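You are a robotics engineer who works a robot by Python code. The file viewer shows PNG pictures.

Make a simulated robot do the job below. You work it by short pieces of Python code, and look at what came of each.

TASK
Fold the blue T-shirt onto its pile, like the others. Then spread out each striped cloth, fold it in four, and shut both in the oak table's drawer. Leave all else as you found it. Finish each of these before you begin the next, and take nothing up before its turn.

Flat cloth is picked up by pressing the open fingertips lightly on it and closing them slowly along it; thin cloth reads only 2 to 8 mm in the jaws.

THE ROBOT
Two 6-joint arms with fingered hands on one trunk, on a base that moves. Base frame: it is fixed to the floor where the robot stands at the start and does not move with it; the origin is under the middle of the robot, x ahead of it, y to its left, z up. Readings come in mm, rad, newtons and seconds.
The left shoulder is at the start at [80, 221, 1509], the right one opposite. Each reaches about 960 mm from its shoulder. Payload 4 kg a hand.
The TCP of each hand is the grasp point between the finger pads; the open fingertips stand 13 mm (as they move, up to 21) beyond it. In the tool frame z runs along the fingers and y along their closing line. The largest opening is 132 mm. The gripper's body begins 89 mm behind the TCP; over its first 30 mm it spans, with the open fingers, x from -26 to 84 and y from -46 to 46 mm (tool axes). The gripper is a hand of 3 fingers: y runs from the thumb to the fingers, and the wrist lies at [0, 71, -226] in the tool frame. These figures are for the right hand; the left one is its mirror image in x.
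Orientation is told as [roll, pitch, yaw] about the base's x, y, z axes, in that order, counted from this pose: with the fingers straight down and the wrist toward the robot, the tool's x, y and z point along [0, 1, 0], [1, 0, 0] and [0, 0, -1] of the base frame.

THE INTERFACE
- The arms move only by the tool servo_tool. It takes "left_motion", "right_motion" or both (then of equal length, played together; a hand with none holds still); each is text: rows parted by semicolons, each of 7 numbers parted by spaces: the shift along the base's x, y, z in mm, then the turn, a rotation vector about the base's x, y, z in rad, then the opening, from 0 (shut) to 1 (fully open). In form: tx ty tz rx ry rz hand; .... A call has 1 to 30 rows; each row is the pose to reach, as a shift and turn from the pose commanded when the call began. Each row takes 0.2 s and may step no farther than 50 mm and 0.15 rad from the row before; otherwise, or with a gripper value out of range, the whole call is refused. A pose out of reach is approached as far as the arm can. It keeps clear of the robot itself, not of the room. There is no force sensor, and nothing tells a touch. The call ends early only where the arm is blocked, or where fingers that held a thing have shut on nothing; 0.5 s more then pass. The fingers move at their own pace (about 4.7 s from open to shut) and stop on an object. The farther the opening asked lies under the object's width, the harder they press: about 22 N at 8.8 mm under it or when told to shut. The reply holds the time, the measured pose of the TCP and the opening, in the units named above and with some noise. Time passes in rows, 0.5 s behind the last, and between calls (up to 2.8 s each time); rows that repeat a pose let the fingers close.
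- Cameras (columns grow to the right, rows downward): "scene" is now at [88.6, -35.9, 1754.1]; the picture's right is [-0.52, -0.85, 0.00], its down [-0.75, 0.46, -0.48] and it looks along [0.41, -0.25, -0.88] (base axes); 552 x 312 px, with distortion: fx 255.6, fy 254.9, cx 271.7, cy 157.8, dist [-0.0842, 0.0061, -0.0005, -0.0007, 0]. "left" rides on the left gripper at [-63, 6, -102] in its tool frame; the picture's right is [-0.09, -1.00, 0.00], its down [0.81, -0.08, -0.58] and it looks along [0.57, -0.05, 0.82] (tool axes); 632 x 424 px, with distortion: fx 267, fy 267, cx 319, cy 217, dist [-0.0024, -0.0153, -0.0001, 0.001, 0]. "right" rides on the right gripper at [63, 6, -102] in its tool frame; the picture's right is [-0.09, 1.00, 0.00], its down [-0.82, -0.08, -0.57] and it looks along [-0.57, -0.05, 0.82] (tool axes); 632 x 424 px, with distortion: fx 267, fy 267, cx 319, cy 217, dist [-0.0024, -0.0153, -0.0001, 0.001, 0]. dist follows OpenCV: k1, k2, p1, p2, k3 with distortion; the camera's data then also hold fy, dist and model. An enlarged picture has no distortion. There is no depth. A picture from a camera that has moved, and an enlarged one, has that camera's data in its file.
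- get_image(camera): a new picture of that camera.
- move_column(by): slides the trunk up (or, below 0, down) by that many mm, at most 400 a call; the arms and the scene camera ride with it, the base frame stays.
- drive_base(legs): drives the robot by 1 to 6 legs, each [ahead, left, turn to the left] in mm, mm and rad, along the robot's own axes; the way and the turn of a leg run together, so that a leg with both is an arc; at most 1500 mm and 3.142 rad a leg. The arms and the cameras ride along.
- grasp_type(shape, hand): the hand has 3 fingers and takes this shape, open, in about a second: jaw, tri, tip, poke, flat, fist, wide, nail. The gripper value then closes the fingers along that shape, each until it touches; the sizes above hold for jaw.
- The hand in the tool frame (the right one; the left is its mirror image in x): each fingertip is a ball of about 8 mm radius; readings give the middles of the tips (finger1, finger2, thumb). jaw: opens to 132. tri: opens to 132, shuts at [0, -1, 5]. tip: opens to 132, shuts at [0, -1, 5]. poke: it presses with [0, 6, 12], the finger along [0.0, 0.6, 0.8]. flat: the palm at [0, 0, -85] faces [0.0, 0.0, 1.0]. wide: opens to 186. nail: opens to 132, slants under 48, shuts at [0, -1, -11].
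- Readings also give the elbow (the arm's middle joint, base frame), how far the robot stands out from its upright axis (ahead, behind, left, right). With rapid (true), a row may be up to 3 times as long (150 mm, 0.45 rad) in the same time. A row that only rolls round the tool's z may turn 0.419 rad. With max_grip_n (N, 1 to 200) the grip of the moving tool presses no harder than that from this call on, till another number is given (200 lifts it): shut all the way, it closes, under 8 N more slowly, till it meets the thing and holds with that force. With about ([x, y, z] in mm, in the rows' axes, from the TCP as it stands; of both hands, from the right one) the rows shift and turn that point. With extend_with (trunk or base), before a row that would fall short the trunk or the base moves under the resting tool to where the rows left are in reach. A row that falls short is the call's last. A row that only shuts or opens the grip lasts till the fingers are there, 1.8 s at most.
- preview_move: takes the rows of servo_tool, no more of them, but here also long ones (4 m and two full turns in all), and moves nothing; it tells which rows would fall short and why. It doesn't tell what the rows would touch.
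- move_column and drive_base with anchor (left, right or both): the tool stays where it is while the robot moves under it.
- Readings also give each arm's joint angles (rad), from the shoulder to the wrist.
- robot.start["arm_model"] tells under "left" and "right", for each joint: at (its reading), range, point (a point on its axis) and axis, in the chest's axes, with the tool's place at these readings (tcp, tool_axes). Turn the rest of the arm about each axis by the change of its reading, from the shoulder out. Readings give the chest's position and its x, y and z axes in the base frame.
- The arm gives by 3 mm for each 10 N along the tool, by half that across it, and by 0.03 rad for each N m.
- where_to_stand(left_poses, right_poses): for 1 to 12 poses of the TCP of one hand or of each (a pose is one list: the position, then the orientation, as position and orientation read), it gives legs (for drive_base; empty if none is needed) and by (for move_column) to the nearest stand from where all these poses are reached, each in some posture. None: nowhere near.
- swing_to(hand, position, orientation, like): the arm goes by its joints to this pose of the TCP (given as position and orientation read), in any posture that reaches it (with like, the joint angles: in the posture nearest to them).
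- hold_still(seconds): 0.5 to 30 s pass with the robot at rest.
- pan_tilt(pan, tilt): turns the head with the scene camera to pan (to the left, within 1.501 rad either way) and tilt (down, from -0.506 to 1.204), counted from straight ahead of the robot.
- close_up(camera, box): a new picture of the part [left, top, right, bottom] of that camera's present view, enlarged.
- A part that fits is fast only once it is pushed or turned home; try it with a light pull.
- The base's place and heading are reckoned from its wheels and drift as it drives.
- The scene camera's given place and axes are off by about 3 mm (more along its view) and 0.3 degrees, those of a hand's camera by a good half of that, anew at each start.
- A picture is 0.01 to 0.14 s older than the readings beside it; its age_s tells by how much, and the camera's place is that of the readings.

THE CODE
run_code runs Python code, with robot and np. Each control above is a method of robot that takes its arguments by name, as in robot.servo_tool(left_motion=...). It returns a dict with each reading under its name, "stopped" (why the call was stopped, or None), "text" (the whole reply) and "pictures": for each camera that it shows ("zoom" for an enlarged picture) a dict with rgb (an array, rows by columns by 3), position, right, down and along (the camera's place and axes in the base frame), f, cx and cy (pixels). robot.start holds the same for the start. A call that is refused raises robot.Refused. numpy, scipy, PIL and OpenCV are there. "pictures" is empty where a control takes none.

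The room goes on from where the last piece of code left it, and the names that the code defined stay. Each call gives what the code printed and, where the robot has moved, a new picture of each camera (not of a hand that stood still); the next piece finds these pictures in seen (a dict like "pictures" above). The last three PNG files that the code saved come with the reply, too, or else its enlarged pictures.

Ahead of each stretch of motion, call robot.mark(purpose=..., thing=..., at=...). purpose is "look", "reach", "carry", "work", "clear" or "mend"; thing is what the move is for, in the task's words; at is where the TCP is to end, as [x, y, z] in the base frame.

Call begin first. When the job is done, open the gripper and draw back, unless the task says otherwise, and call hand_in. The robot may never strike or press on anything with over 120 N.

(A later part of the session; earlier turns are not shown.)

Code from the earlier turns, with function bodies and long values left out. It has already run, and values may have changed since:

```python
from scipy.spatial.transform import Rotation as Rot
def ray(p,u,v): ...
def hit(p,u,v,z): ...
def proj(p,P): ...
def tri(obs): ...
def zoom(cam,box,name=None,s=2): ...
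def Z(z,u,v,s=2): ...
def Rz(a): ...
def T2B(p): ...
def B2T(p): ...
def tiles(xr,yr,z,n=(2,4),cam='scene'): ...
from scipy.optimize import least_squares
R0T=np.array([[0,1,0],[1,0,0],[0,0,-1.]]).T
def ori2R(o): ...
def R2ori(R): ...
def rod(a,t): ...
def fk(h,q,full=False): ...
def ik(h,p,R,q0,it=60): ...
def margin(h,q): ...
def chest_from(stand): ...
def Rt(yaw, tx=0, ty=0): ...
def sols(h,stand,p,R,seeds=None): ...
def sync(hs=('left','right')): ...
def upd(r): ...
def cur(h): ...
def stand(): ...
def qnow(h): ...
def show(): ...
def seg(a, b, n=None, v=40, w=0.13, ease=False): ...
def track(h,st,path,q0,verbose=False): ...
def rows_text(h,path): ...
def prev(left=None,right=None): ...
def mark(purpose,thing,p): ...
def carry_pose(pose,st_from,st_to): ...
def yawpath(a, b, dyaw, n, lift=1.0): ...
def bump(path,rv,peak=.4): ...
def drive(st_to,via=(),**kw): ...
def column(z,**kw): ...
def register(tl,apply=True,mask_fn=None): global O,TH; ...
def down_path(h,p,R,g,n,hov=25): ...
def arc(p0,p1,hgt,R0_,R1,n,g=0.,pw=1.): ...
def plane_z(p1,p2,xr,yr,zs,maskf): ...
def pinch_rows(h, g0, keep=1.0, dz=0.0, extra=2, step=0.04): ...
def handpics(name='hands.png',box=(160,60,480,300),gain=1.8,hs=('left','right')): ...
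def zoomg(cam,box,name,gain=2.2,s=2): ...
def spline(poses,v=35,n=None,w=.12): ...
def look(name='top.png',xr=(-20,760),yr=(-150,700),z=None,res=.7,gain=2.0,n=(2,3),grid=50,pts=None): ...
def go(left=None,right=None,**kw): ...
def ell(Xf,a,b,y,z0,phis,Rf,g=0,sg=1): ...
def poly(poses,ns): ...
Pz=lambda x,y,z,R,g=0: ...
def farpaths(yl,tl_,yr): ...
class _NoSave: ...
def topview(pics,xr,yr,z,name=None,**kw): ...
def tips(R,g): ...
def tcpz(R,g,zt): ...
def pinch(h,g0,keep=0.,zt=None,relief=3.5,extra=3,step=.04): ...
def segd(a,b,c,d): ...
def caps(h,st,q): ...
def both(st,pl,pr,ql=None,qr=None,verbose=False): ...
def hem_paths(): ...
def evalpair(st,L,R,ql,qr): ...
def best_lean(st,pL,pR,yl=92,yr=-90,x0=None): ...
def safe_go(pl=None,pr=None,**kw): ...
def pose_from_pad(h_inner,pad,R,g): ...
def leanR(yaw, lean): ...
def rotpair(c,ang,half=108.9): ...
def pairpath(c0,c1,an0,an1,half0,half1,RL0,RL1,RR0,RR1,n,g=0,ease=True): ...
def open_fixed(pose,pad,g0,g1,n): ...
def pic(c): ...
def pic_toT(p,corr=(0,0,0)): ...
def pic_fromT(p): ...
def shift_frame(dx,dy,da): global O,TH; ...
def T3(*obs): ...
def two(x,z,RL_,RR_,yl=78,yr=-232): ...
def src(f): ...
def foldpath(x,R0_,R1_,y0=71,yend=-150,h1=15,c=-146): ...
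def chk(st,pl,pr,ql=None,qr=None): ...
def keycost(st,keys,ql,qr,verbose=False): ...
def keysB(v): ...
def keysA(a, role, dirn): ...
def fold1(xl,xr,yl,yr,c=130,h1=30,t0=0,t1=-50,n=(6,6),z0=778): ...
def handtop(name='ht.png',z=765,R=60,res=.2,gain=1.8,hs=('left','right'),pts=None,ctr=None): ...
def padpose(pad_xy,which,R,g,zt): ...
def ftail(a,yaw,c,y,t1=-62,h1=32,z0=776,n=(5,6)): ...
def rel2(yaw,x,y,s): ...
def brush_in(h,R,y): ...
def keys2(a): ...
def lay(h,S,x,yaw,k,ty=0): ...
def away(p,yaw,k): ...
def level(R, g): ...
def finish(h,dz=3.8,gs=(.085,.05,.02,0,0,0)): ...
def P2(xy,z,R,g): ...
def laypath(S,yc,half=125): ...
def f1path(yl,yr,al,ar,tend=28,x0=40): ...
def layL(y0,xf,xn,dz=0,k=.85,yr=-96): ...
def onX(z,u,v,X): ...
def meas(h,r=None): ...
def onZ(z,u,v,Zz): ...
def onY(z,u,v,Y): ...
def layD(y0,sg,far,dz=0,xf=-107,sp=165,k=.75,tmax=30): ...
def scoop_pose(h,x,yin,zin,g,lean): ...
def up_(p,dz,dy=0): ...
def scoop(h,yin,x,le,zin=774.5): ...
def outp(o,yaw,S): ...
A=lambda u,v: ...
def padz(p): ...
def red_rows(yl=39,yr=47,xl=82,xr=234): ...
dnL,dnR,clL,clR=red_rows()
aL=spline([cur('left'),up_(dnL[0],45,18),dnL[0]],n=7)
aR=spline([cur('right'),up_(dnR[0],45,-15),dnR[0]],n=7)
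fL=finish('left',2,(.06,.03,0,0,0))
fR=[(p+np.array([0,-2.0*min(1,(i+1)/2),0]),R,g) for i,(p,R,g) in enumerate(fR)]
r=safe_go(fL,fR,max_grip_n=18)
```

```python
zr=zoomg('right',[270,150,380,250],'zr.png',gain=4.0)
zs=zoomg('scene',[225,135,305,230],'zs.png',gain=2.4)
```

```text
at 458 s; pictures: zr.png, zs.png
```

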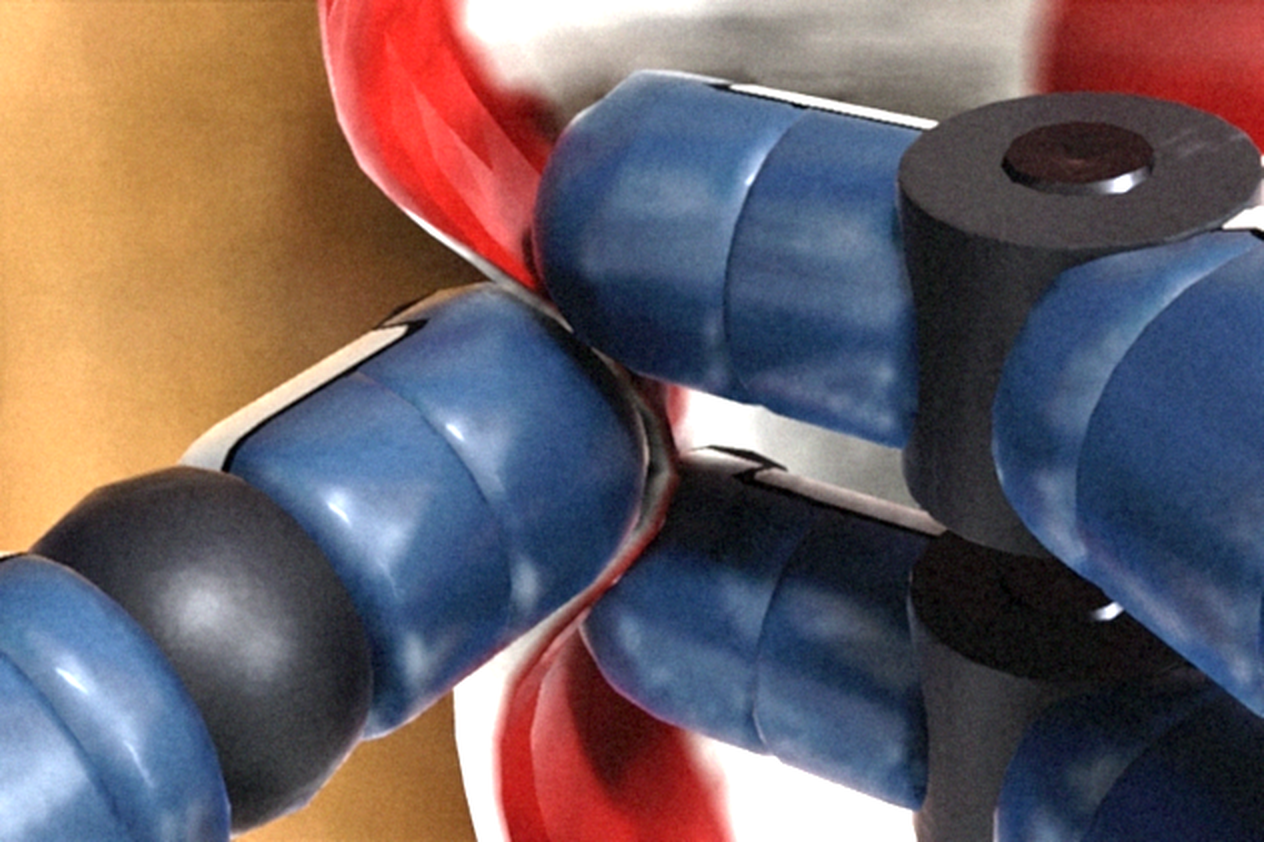

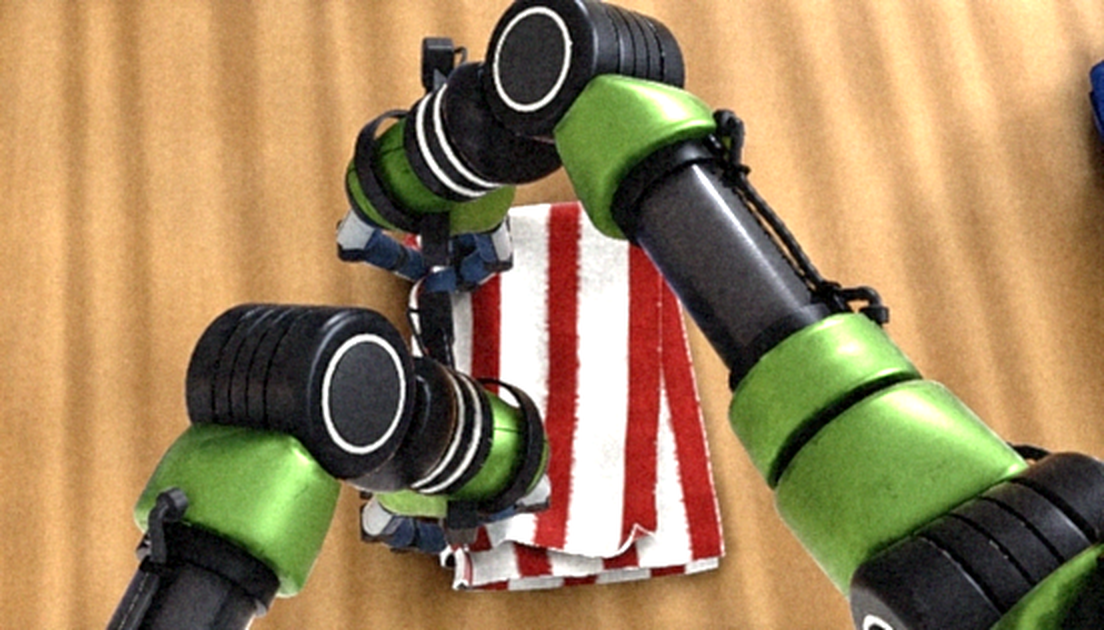

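```python
t=look('top.png',xr=(0,340),yr=(-160,160),z=775,res=.35,n=(2,2),gain=2.0)
zl=zoomg('left',[280,60,632,300],'zl.png',gain=2.4)
zr=zoomg('right',[290,300,420,424],'zr.png',gain=3.0)
```

```text
at 458 s; pictures: top.png, zl.png, zr.png
```

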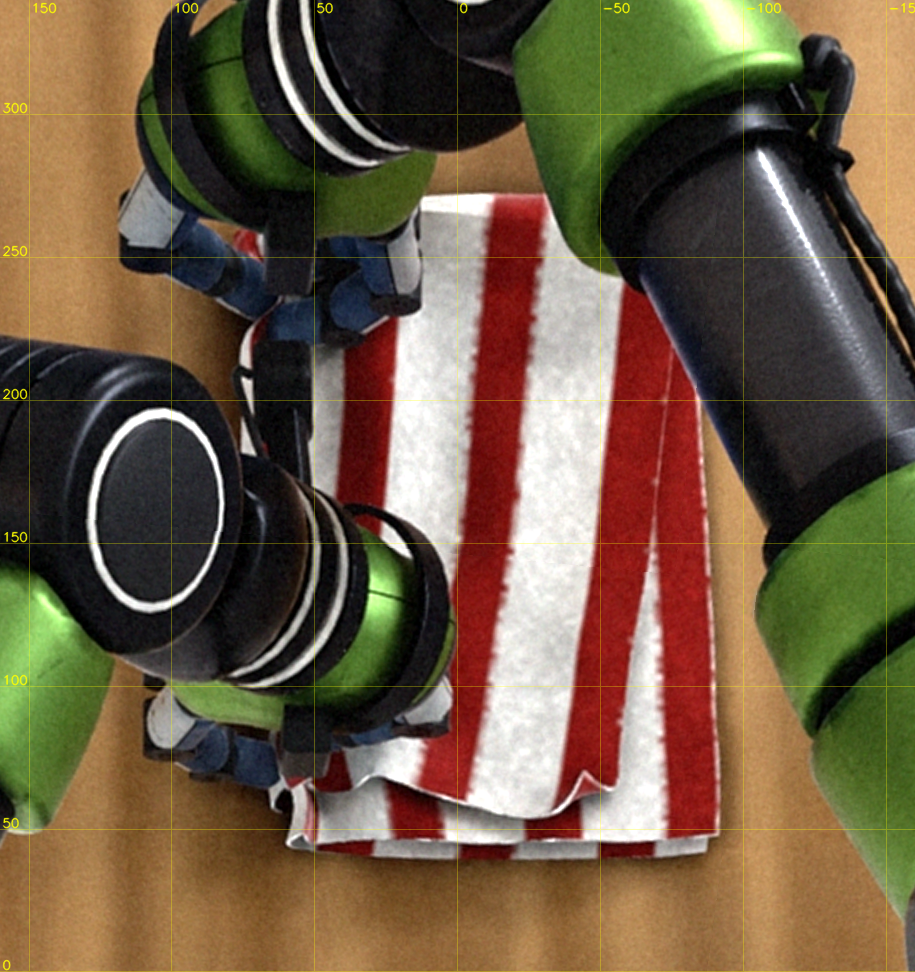

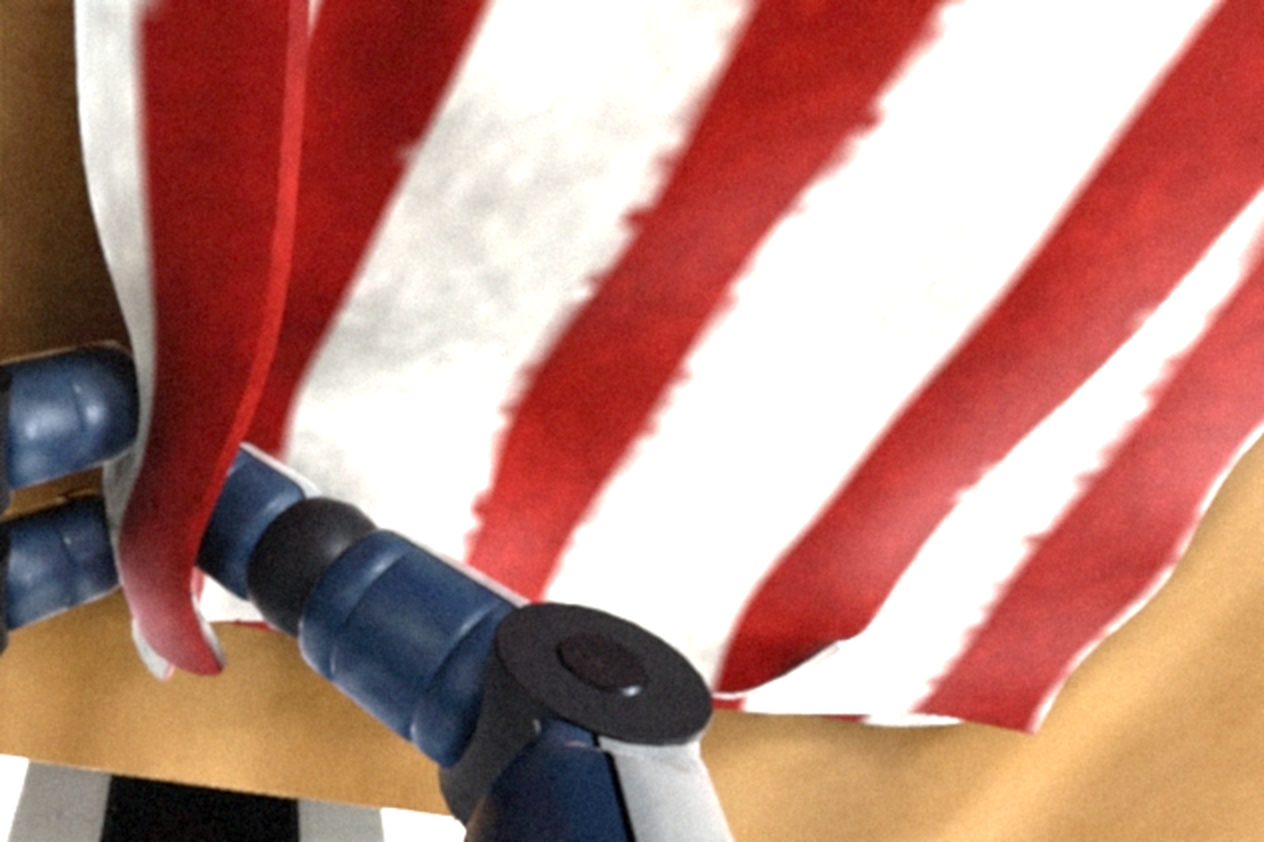

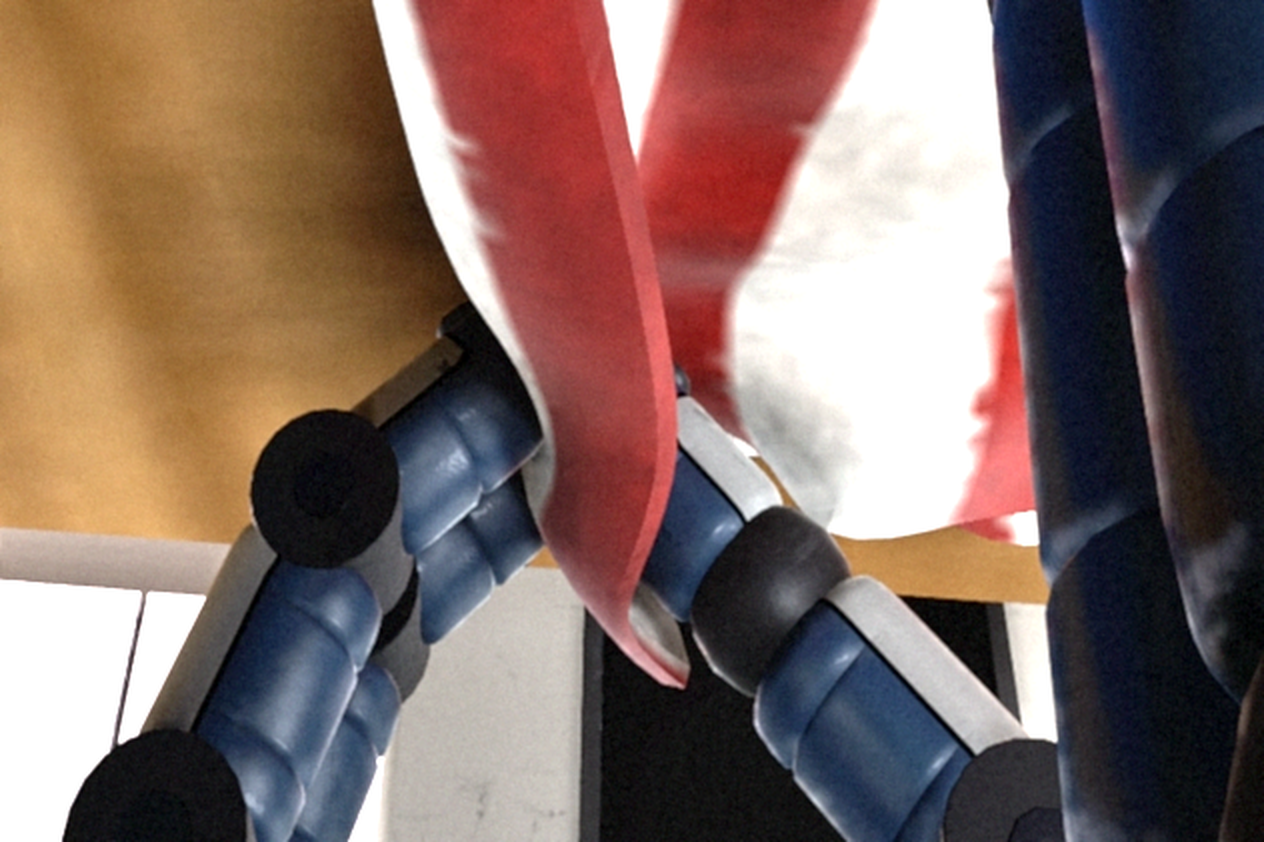

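```python
L0=cur('left');R0=cur('right')
S=[(-1,5,5),(-3,13,2),(-7,25,-2),(-13,42,-6)]
pl=[Pz(82,L0[0][1]+dy,783+dz,Rt(90,t)) for dy,dz,t in S]
pr=[Pz(234,R0[0][1]+dy,783+dz,Rt(-90,t)) for dy,dz,t in S]
mark('carry','folded red striped cloth',(234,10,975))
r=safe_go(pl,pr,max_grip_n=18); print(r['stopped']); show()
handpics(box=(200,60,520,300),gain=2.2)
zs=zoomg('scene',[225,135,305,230],'zs.png',gain=2.4)
```

```text
None
left meas [ 80.7  39.6 825.5] cmd [ 82.   40.4 825. ] z [ 0.   -0.1  -0.99] yaw 90 w 6.7 q [-0.35 -0.27  1.8   0.78 -1.29  1.79] tips [[-11.7, 7.8, 4.0], [11.9, 7.8, 3.2], [-0.7, -5.3, 1.9]]
right meas [233.2  44.7 825.5] cmd [234.   45.4 825. ] z [-0.   -0.1  -0.99] yaw -90 w 5.9 q [-0.47  0.23  1.3   0.55 -1.28  1.96] tips [[12.3, 6.3, 2.2], [-12.6, 5.7, 3.8], [-0.7, -5.8, 0.5]]
stand [-258.63    6.44    0.   1465.1 ] t 459.0
at 459 s; pictures: scene, right, left, hands.png, zs.png
```

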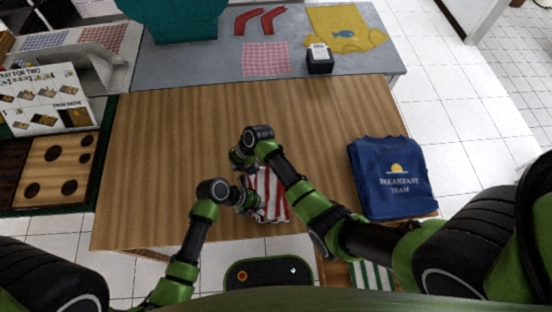

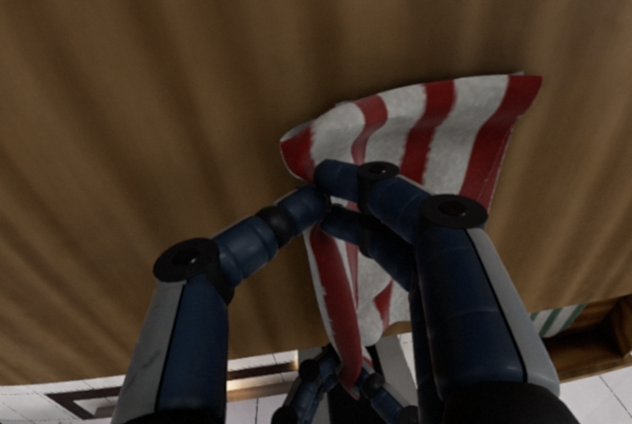

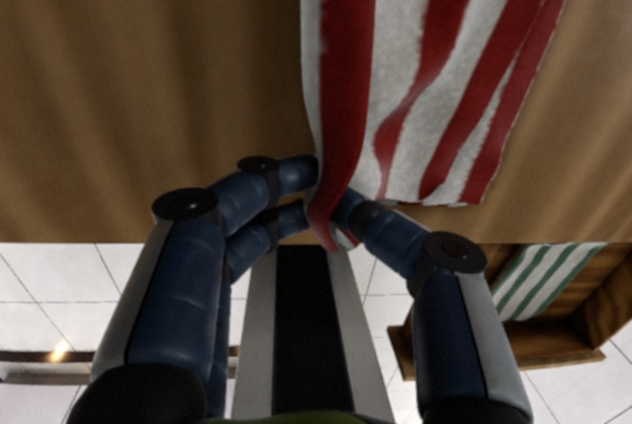

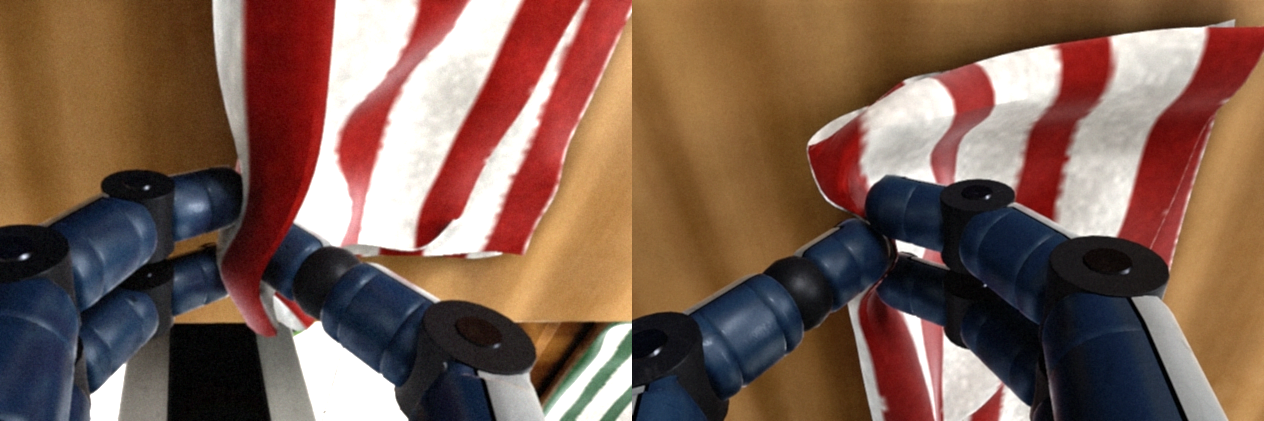

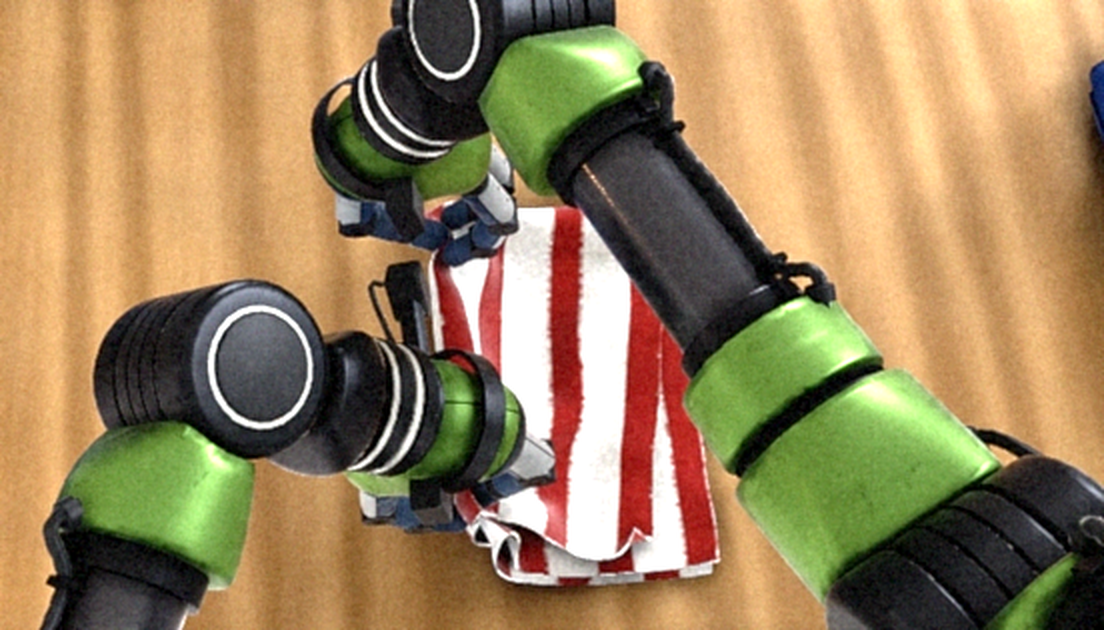

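```python
zs=zoomg('scene',[236,195,296,229],'zs.png',gain=2.2)
zl=zoomg('left',[285,170,405,260],'zl.png',gain=2.6)
zr=zoomg('right',[290,300,420,424],'zr.png',gain=3.0)
```

```text
at 459 s; pictures: zs.png, zl.png, zr.png
```

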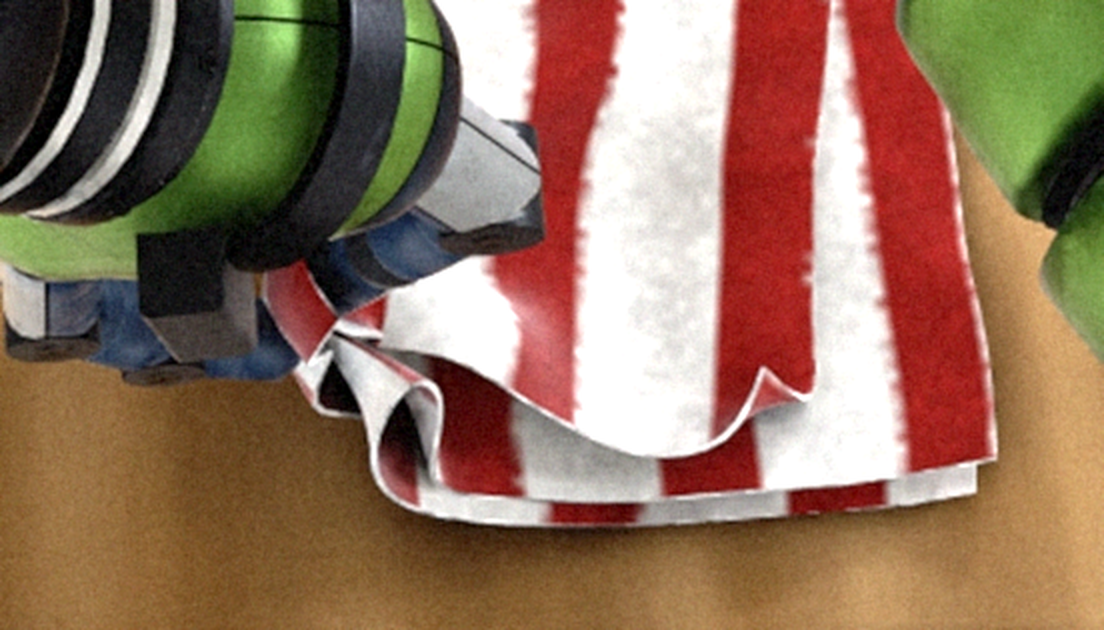

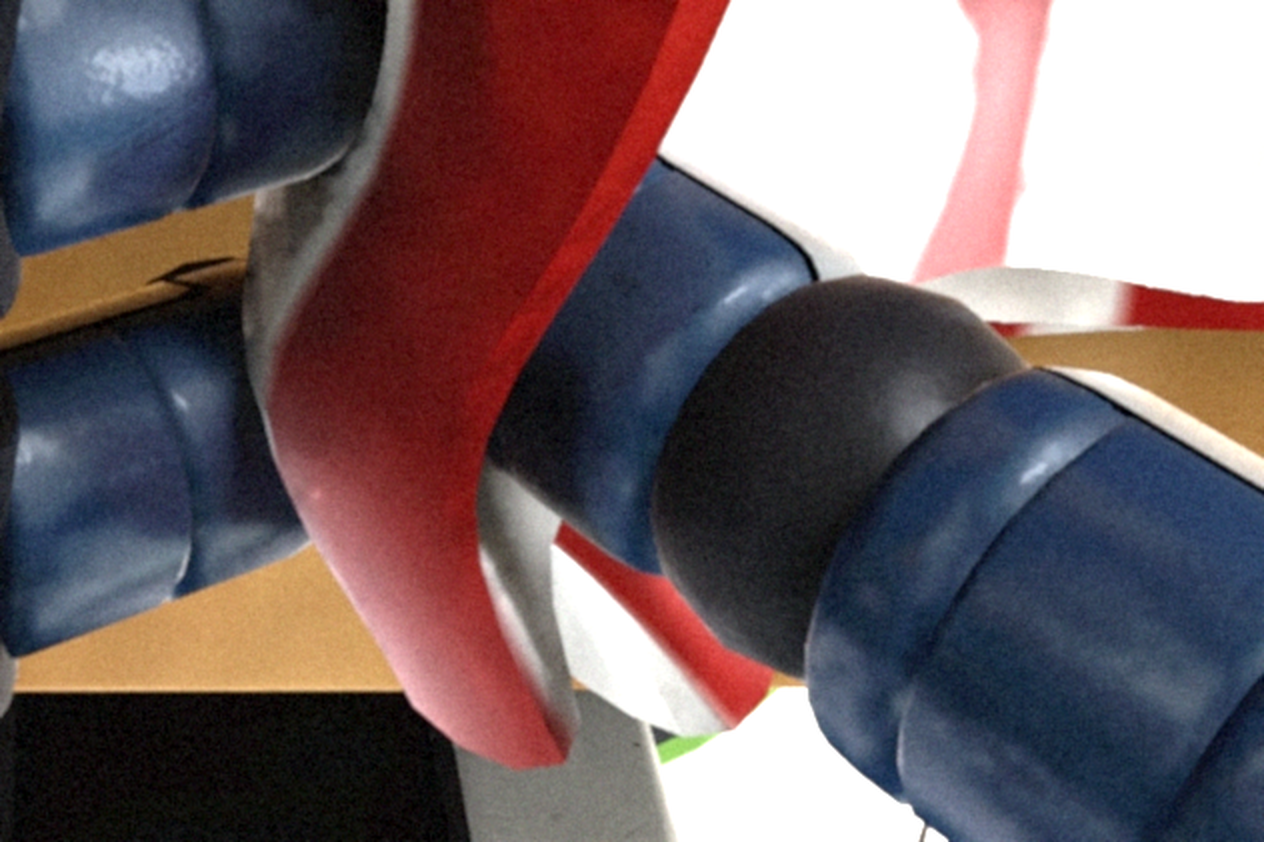

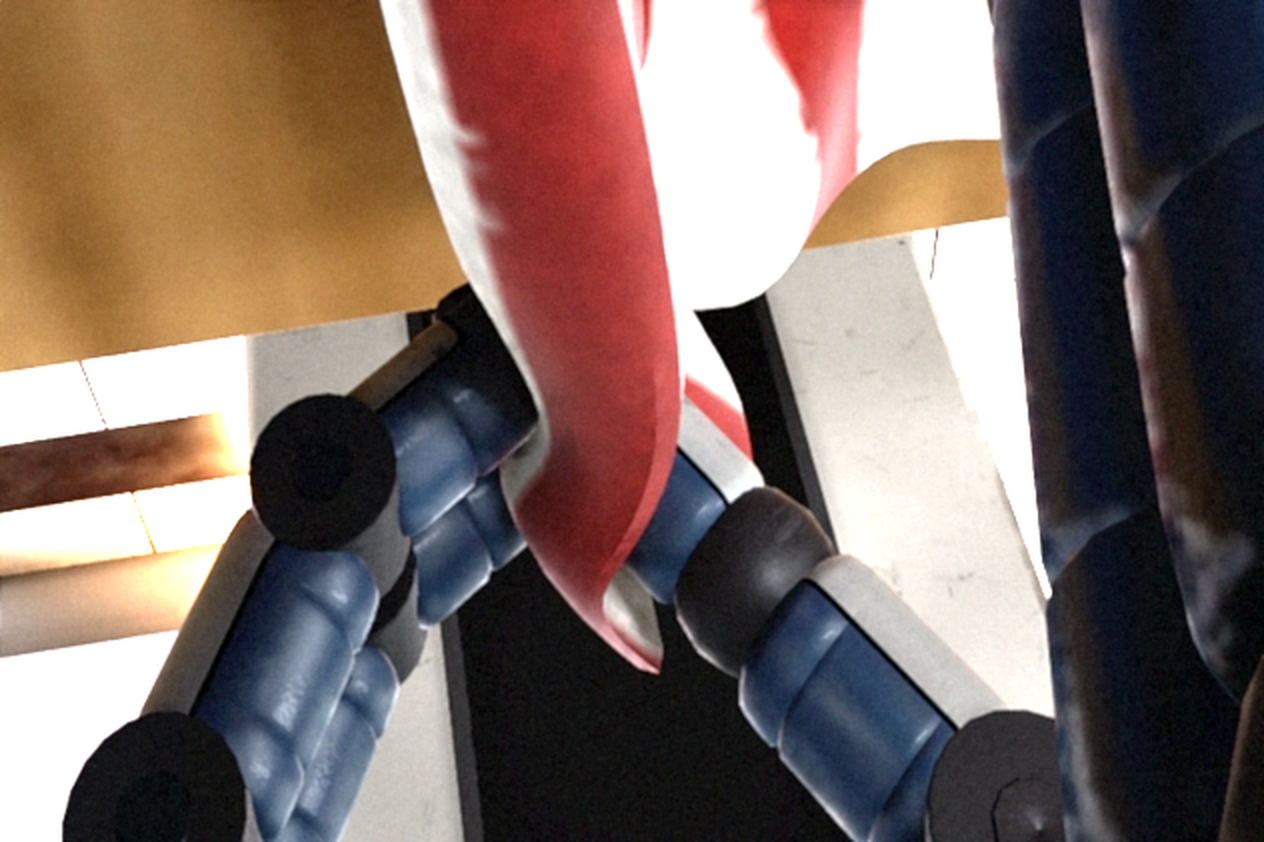

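```python
pl=[Pz(82,y,z,Rt(90,t)) for y,z,t in[(45,813,-13),(51,801,-20),(56,791,-26),(58,786,-28)]]
pr=[Pz(234,y,z,Rt(-90,t)) for y,z,t in[(50,813,-6),(55,801,-6),(59,791,-6),(61,785,-6)]]
oL=open_fixed(pl[-1],'fingers',.05,.2,3); oL+=[oL[-1]]
p=oL[-1][0]
sL=[Pz(82,p[1]+dy,p[2]+dz,Rt(90,t),.2) for dy,dz,t in[(13,-1,-28),(28,0,-26),(42,5,-21),(50,20,-15),(46,42,-10)]]
PL=pl+[pl[-1]]+oL+sL; PR=pr+[pr[-1]]*(len(PL)-len(pr))
both(stand(),PL,PR,qnow('left'),qnow('right'))
print([ (q[0]+tips(q[1],q[2]))[:,2].min().round(1) for q in PL])
mark('mend','folded red striped cloth',PL[-1][0])
r=safe_go(PL,PR,max_grip_n=18); print(r['stopped']); show()
handpics(box=(200,40,632,330),gain=2.0)
t=look('top.png',xr=(0,340),yr=(-160,160),z=772,res=.35,n=(2,2),gain=2.0)
zs=zoomg('scene',[236,195,296,229],'zs.png',gain=2.2)
```

```text
left err 0.0 margin [1.62 0.85 0.74 1.65 0.51 1.38] |q6|min 1.31 dq 0.16 elbow z 1092 elbow |y| behind None
   right err 0.0 margin [1.37 1.4  1.06 2.29 0.77 1.07] |q6|min 1.14 dq 0.06 elbow z 1112 elbow |y| behind None
   clear 17 at 0 of 14
[np.float64(806.5), np.float64(793.8), np.float64(783.2), np.float64(778.0), np.float64(778.0), np.float64(776.5), np.float64(776.5), np.float64(776.5), np.float64(776.5), np.float64(775.5), np.float64(777.0), np.float64(783.6), np.float64(800.5), np.float64(824.2)]
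None
left meas [ 80.9  94.2 833.6] cmd [ 82.   95.3 832.6] z [ 0.   -0.17 -0.99] yaw 90 w 25.2 q [-0.1  -0.31  1.84  0.87 -1.47  1.6 ] tips [[-12.6, 21.8, 5.0], [11.9, 20.0, 6.5], [-0.4, -22.2, 3.7]]
right meas [233.1  60.4 785.4] cmd [234.  61. 785.] z [-0.   -0.11 -0.99] yaw -90 w 5.9 q [-0.5   0.28  1.11  0.56 -1.15  1.91] tips [[12.3, 6.3, 2.2], [-12.6, 5.7, 3.8], [-0.7, -5.8, 0.5]]
stand [-258.87    6.78    0.   1465.1 ] t 462.4
at 462 s; pictures: scene, right, left, hands.png, top.png, zs.png
```

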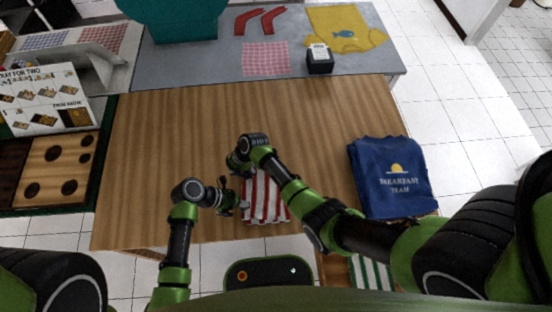

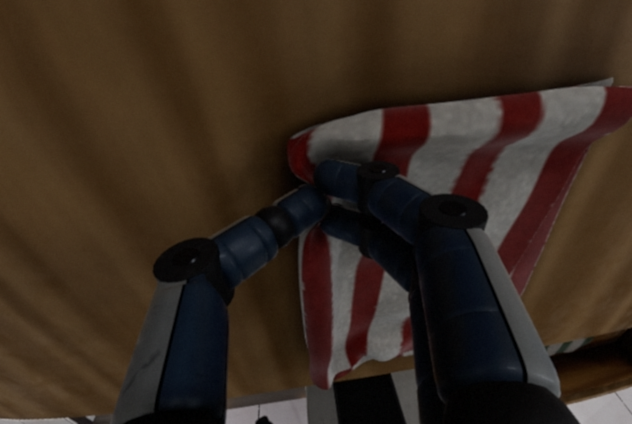

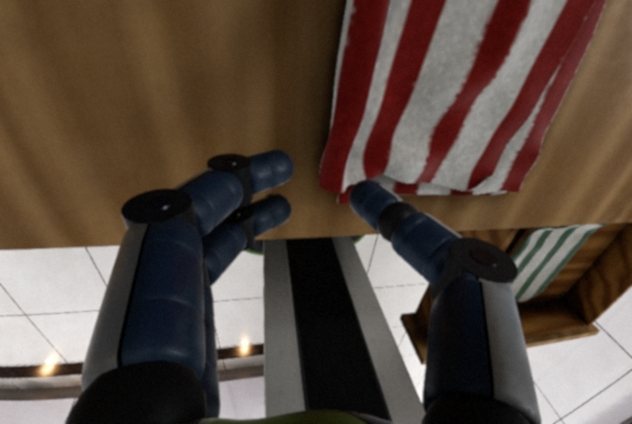

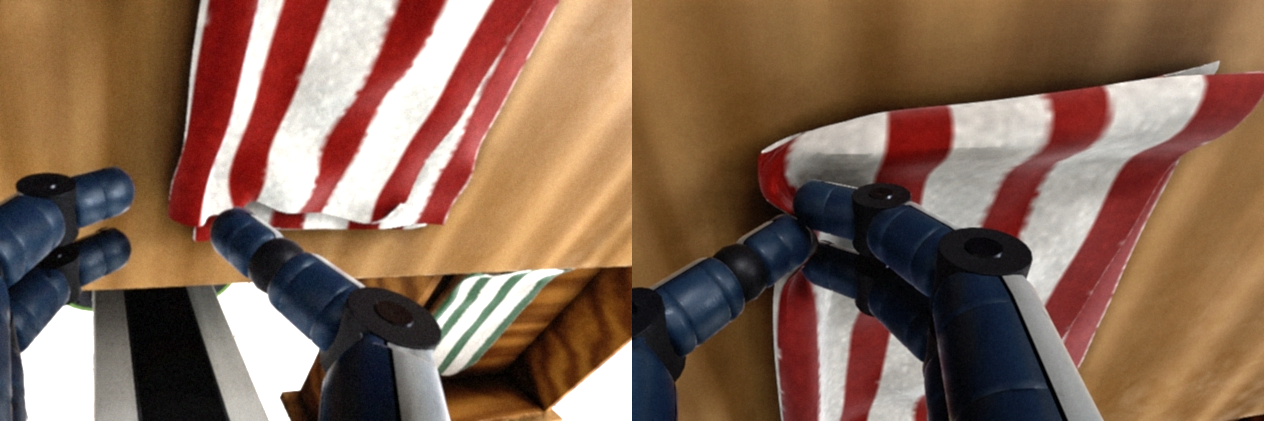

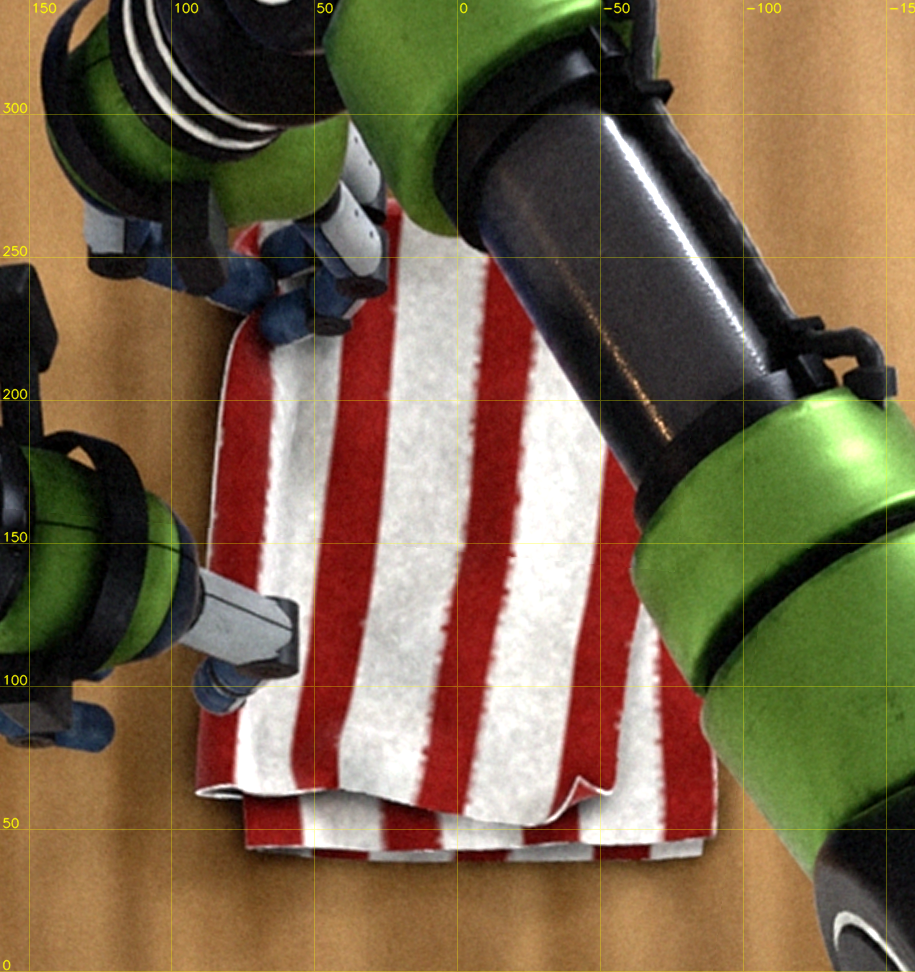

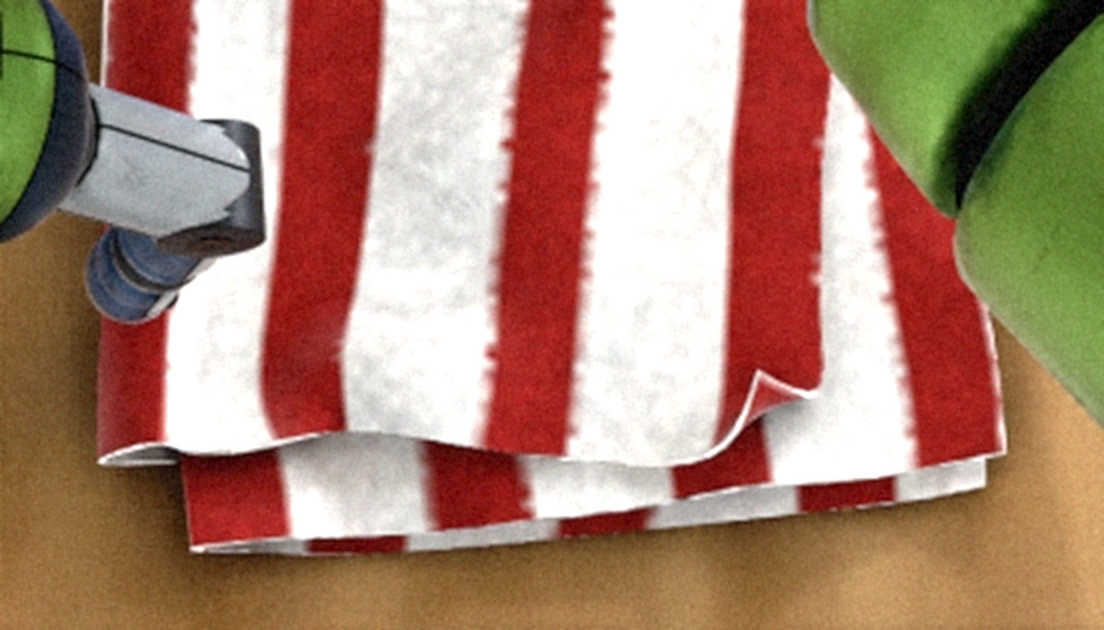

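```python
zl=zoomg('left',[440,150,530,215],'zl.png',gain=1.9)
zs=zoomg('scene',[262,203,298,224],'zs.png',gain=2.0)
```

```text
at 462 s; pictures: zl.png, zs.png
```

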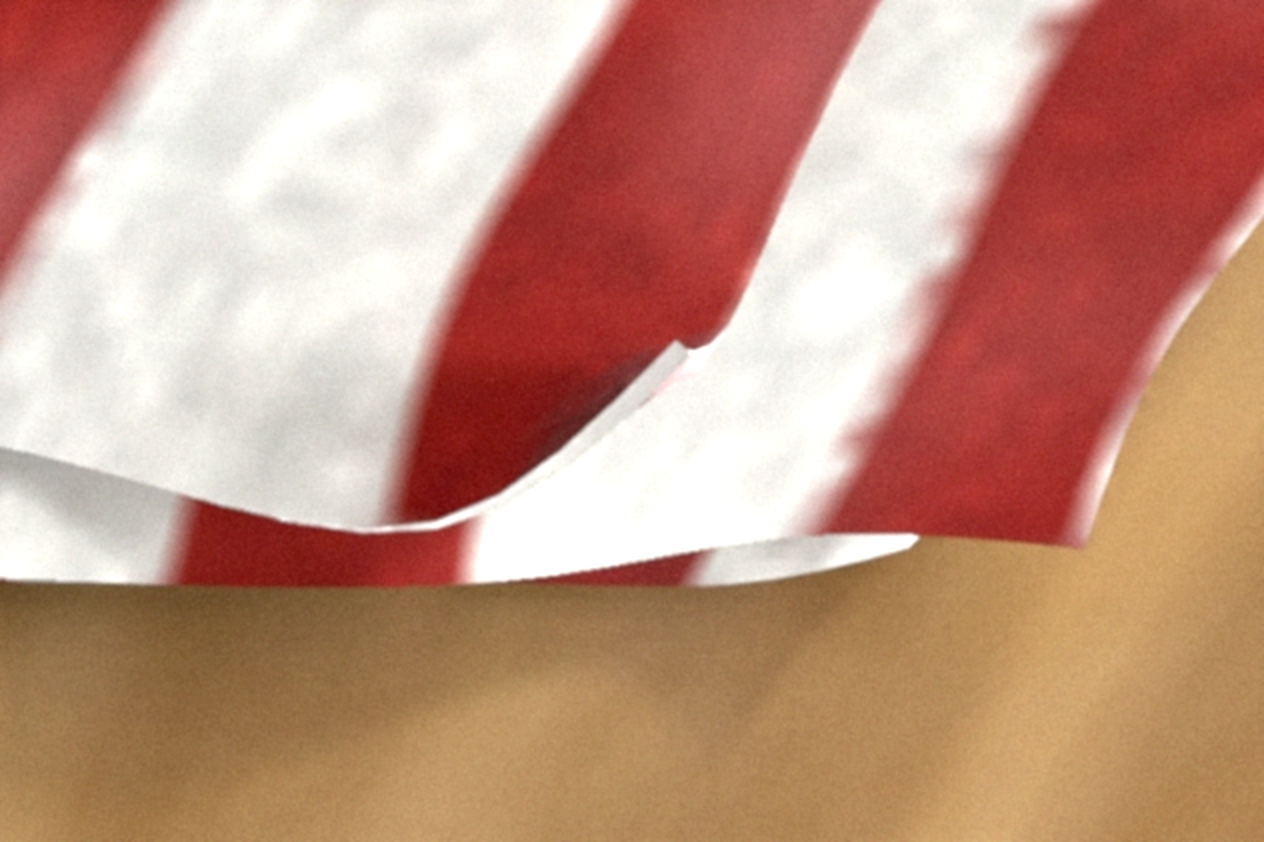

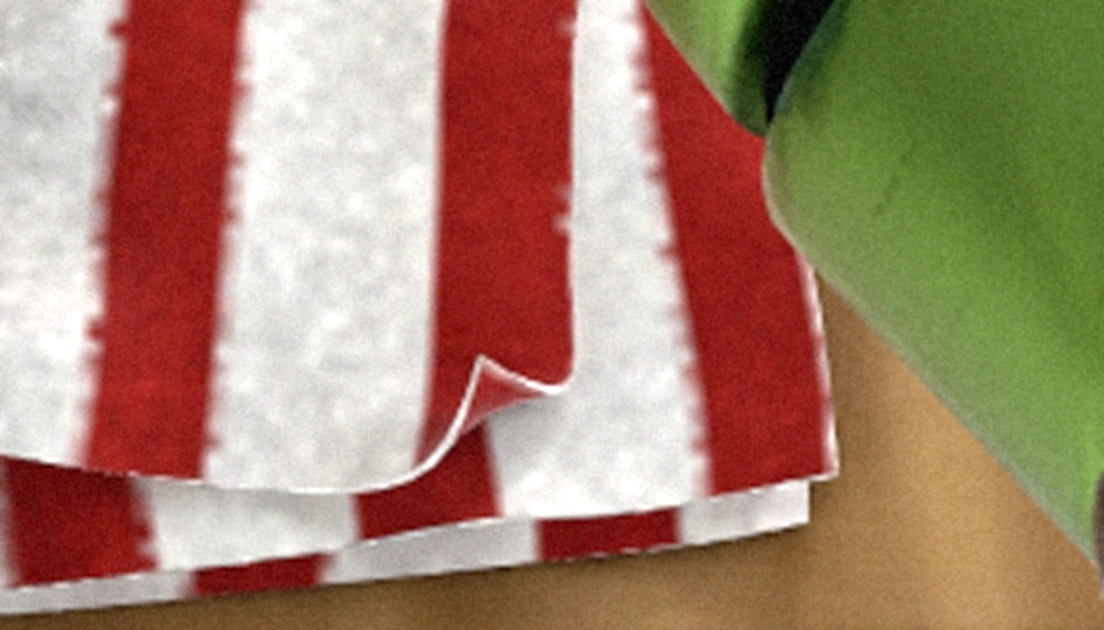

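```python
zs2=dict(zs); zs2['position']=np.array(zs['position'])+(T2B([0,-6.5,0])-T2B([0,0,0]))
for nm,a,b in [('tip',(482,358),(678,342)),('base right',(570,380),(728,326)),('base near',(415,472),(390,528)),('2nd corner',(836,472),(1088,545)),('3rd corner',(808,520),(918,537)),('stripe edge',(207,482),(-1,-1))][:5]:
    print(nm,T3(Z(zs2,*a),Z(zl,*b)))
```

```text
tip (array([ 65.9, -48.7, 777.6]), array([0.6, 0.6]))
base right (array([ 63.3, -60.8, 769.4]), array([1.2, 1.2]))
base near (array([ 51.7, -37.9, 774.8]), array([0.5, 0.5]))
2nd corner (array([ 47.2, -96.8, 769.6]), array([0.7, 0.7]))
3rd corner (array([ 43. , -92.9, 761.3]), array([0.5, 0.5]))
at 462 s; pictures: none, as the robot has not moved
```

```python
def two_pad(F,Tm,roll=0,tp=None):
    # left hand: far finger at F, thumb at Tm
    F=np.array(F,float);Tm=np.array(Tm,float)
    def mk(v):
        R=Rz(np.radians(v[0]))@R0T
        R=R@Rot.from_rotvec([np.radians(v[1]),np.radians(roll),0]).as_matrix(); return R
    def tt(R,g):
        t=np.array([[12,8+66*g,4.8],[-12,8+66*g,4.8],[0,-9-66*g,4.1]])
        if tp is not None: t=t+tp
        return t@R.T
    def res(v):
        t=tt(mk(v),v[2]); return (t[1]-t[2])-(F-Tm)
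    s=least_squares(res,[120,0,.5]); R=mk(s.x); g=s.x[2]
    return (F-tt(R,g)[1],R,float(g))
P0=two_pad((48.5,35,771),(82,-36,773)); P1=two_pad((48.5,35,771),(94,-63,773))
for P in (P0,P1): print(P[0].round(1),P[2],(P[0]+tips(P[1],P[2])).round(1).tolist())
hov=up_(P0,24)
aL=spline([cur('left'),(np.array([70,45,828.]),seg(cur('left'),hov,2)[0][1],hov[2]),hov],n=7)
aL=[(p,R,hov[2]) for p,R,g in aL]
path=aL+seg(hov,P0,3)+seg(P0,P1,6)+seg(P1,(P1[0]+[-37,-30,3],P1[1],P1[2]),5)
both(stand(),path,[cur('right')]*len(path),qnow('left'),qnow('right'))
```

```text
[ 60.   -3.4 776.4] 0.459139719935535 [[28.6, 21.6, 771.0], [48.5, 35.0, 771.0], [82.0, -36.0, 773.0]]
[ 65.8 -16.6 776.4] 0.6848132151940296 [[28.0, 22.5, 771.0], [48.5, 35.0, 771.0], [94.0, -63.0, 773.0]]
   left err 0.0 margin [0.97 0.8  0.69 2.02 0.66 0.06] |q6|min 0.72 dq 0.22 elbow z 1092 elbow |y| behind None
   right err 0.0 margin [1.37 1.44 1.06 2.29 0.87 1.11] |q6|min 1.14 dq 0.0 elbow z 1117 elbow |y| behind None
   clear 17 at 20 of 21
at 462 s; pictures: none, as the robot has not moved
```

```python
mark('mend','top layer of the red striped cloth',P1[0])
r=safe_go(aL,None); print(r['stopped']); show()
topview([pic('left')],(0,140),(-120,100),767,'ht.png',res=.2,grid=10,gain=1.8,pts=[(28.6,21.6),(48.5,35),(82,-36),(94,-63)])
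handpics(box=(120,40,560,330),gain=1.8,hs=('left',))
```

```text
None
left meas [ 58.7  -4.4 800.7] cmd [ 60.   -3.4 800.4] z [ 0.01 -0.01 -1.  ] yaw 124 w 59.6 q [-0.72 -0.3   1.78  0.24 -0.79  2.77] tips [[-11.6, 38.6, 4.7], [12.1, 37.2, 6.2], [-0.1, -39.2, 4.0]]
right meas [233.   60.3 785.5] cmd [234.  61. 785.] z [-0.   -0.11 -0.99] yaw -90 w 5.9 q [-0.5   0.28  1.11  0.56 -1.15  1.91] tips [[12.3, 6.3, 2.2], [-12.6, 5.7, 3.8], [-0.7, -5.8, 0.5]]
stand [-258.8     6.59    0.   1465.1 ] t 464.3
at 464 s; pictures: scene, left, ht.png, hands.png
```

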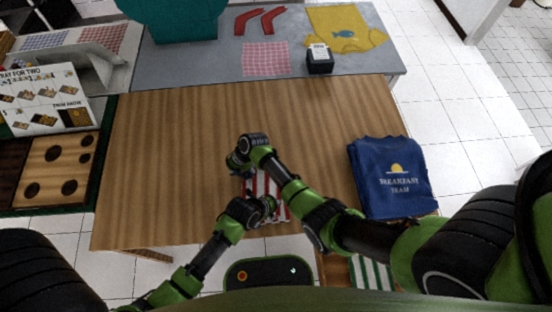

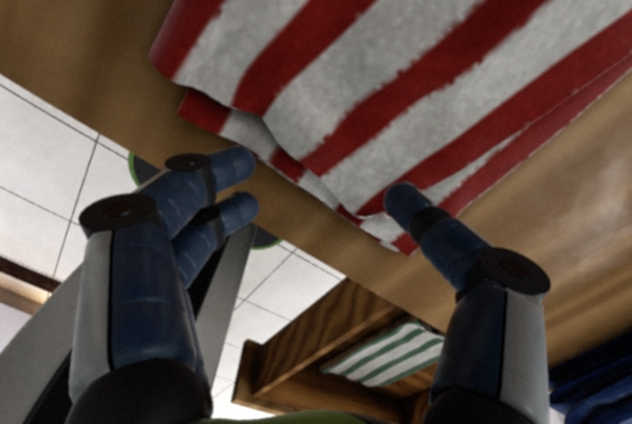

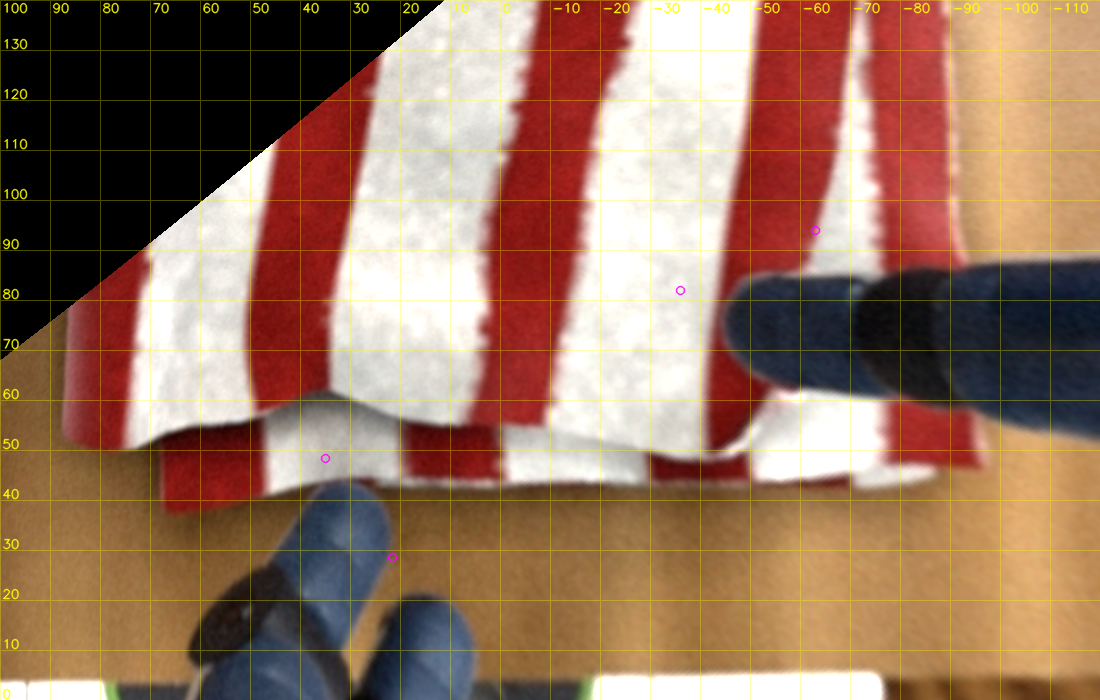

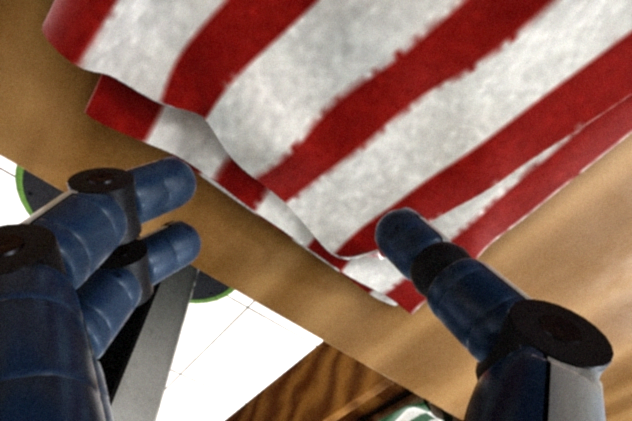

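```python
for ro in(-4,4):
    P=two_pad((52,35,770.8),(84,-36,772.6),ro); z=(P[0]+tips(P[1],P[2]))[:,2]
    if z[0]>z[1]: RO=ro
P0=two_pad((52,35,770.8),(84,-36,772.6),RO)
dr=[two_pad((52,35,770.8),(84+12.5*t,-36-28*t,772.6),RO) for t in np.linspace(0,1,8)[1:]]
P0=(P0[0],P0[1],cur('left')[2])
path=seg(cur('left'),up_(P0,10),2)+[up_(P0,4),P0,P0]+dr
print(RO,[round(p[2],3) for p in path])
r=safe_go(path,None); print(r['stopped']); show()
topview([pic('left')],(0,140),(-120,100),767,'ht.png',res=.2,grid=10,gain=1.8)
handpics(box=(120,40,560,330),gain=1.8,hs=('left',))
zs=zoomg('scene',[236,190,302,229],'zs.png',gain=2.2)
```

```text
4 [0.459, 0.459, 0.459, 0.459, 0.459, 0.488, 0.521, 0.555, 0.588, 0.622, 0.655, 0.689]
None
left meas [ 67.7 -17.3 777.1] cmd [ 69.1 -16.9 776.6] z [-0.06 -0.04 -1.  ] yaw 121 w 93.2 q [-0.67 -0.23  1.65  0.4  -0.81  2.6 ] tips [[-11.9, 55.2, 5.2], [11.9, 53.3, 4.7], [0.0, -58.1, 3.7]]
right meas [233.   60.3 785.5] cmd [234.  61. 785.] z [-0.   -0.11 -0.99] yaw -90 w 5.9 q [-0.5   0.28  1.11  0.56 -1.15  1.91] tips [[12.3, 6.3, 2.2], [-12.6, 5.7, 3.8], [-0.7, -5.8, 0.5]]
stand [-258.83    6.68    0.   1465.1 ] t 467.3
at 468 s; pictures: scene, left, ht.png, hands.png, zs.png
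```

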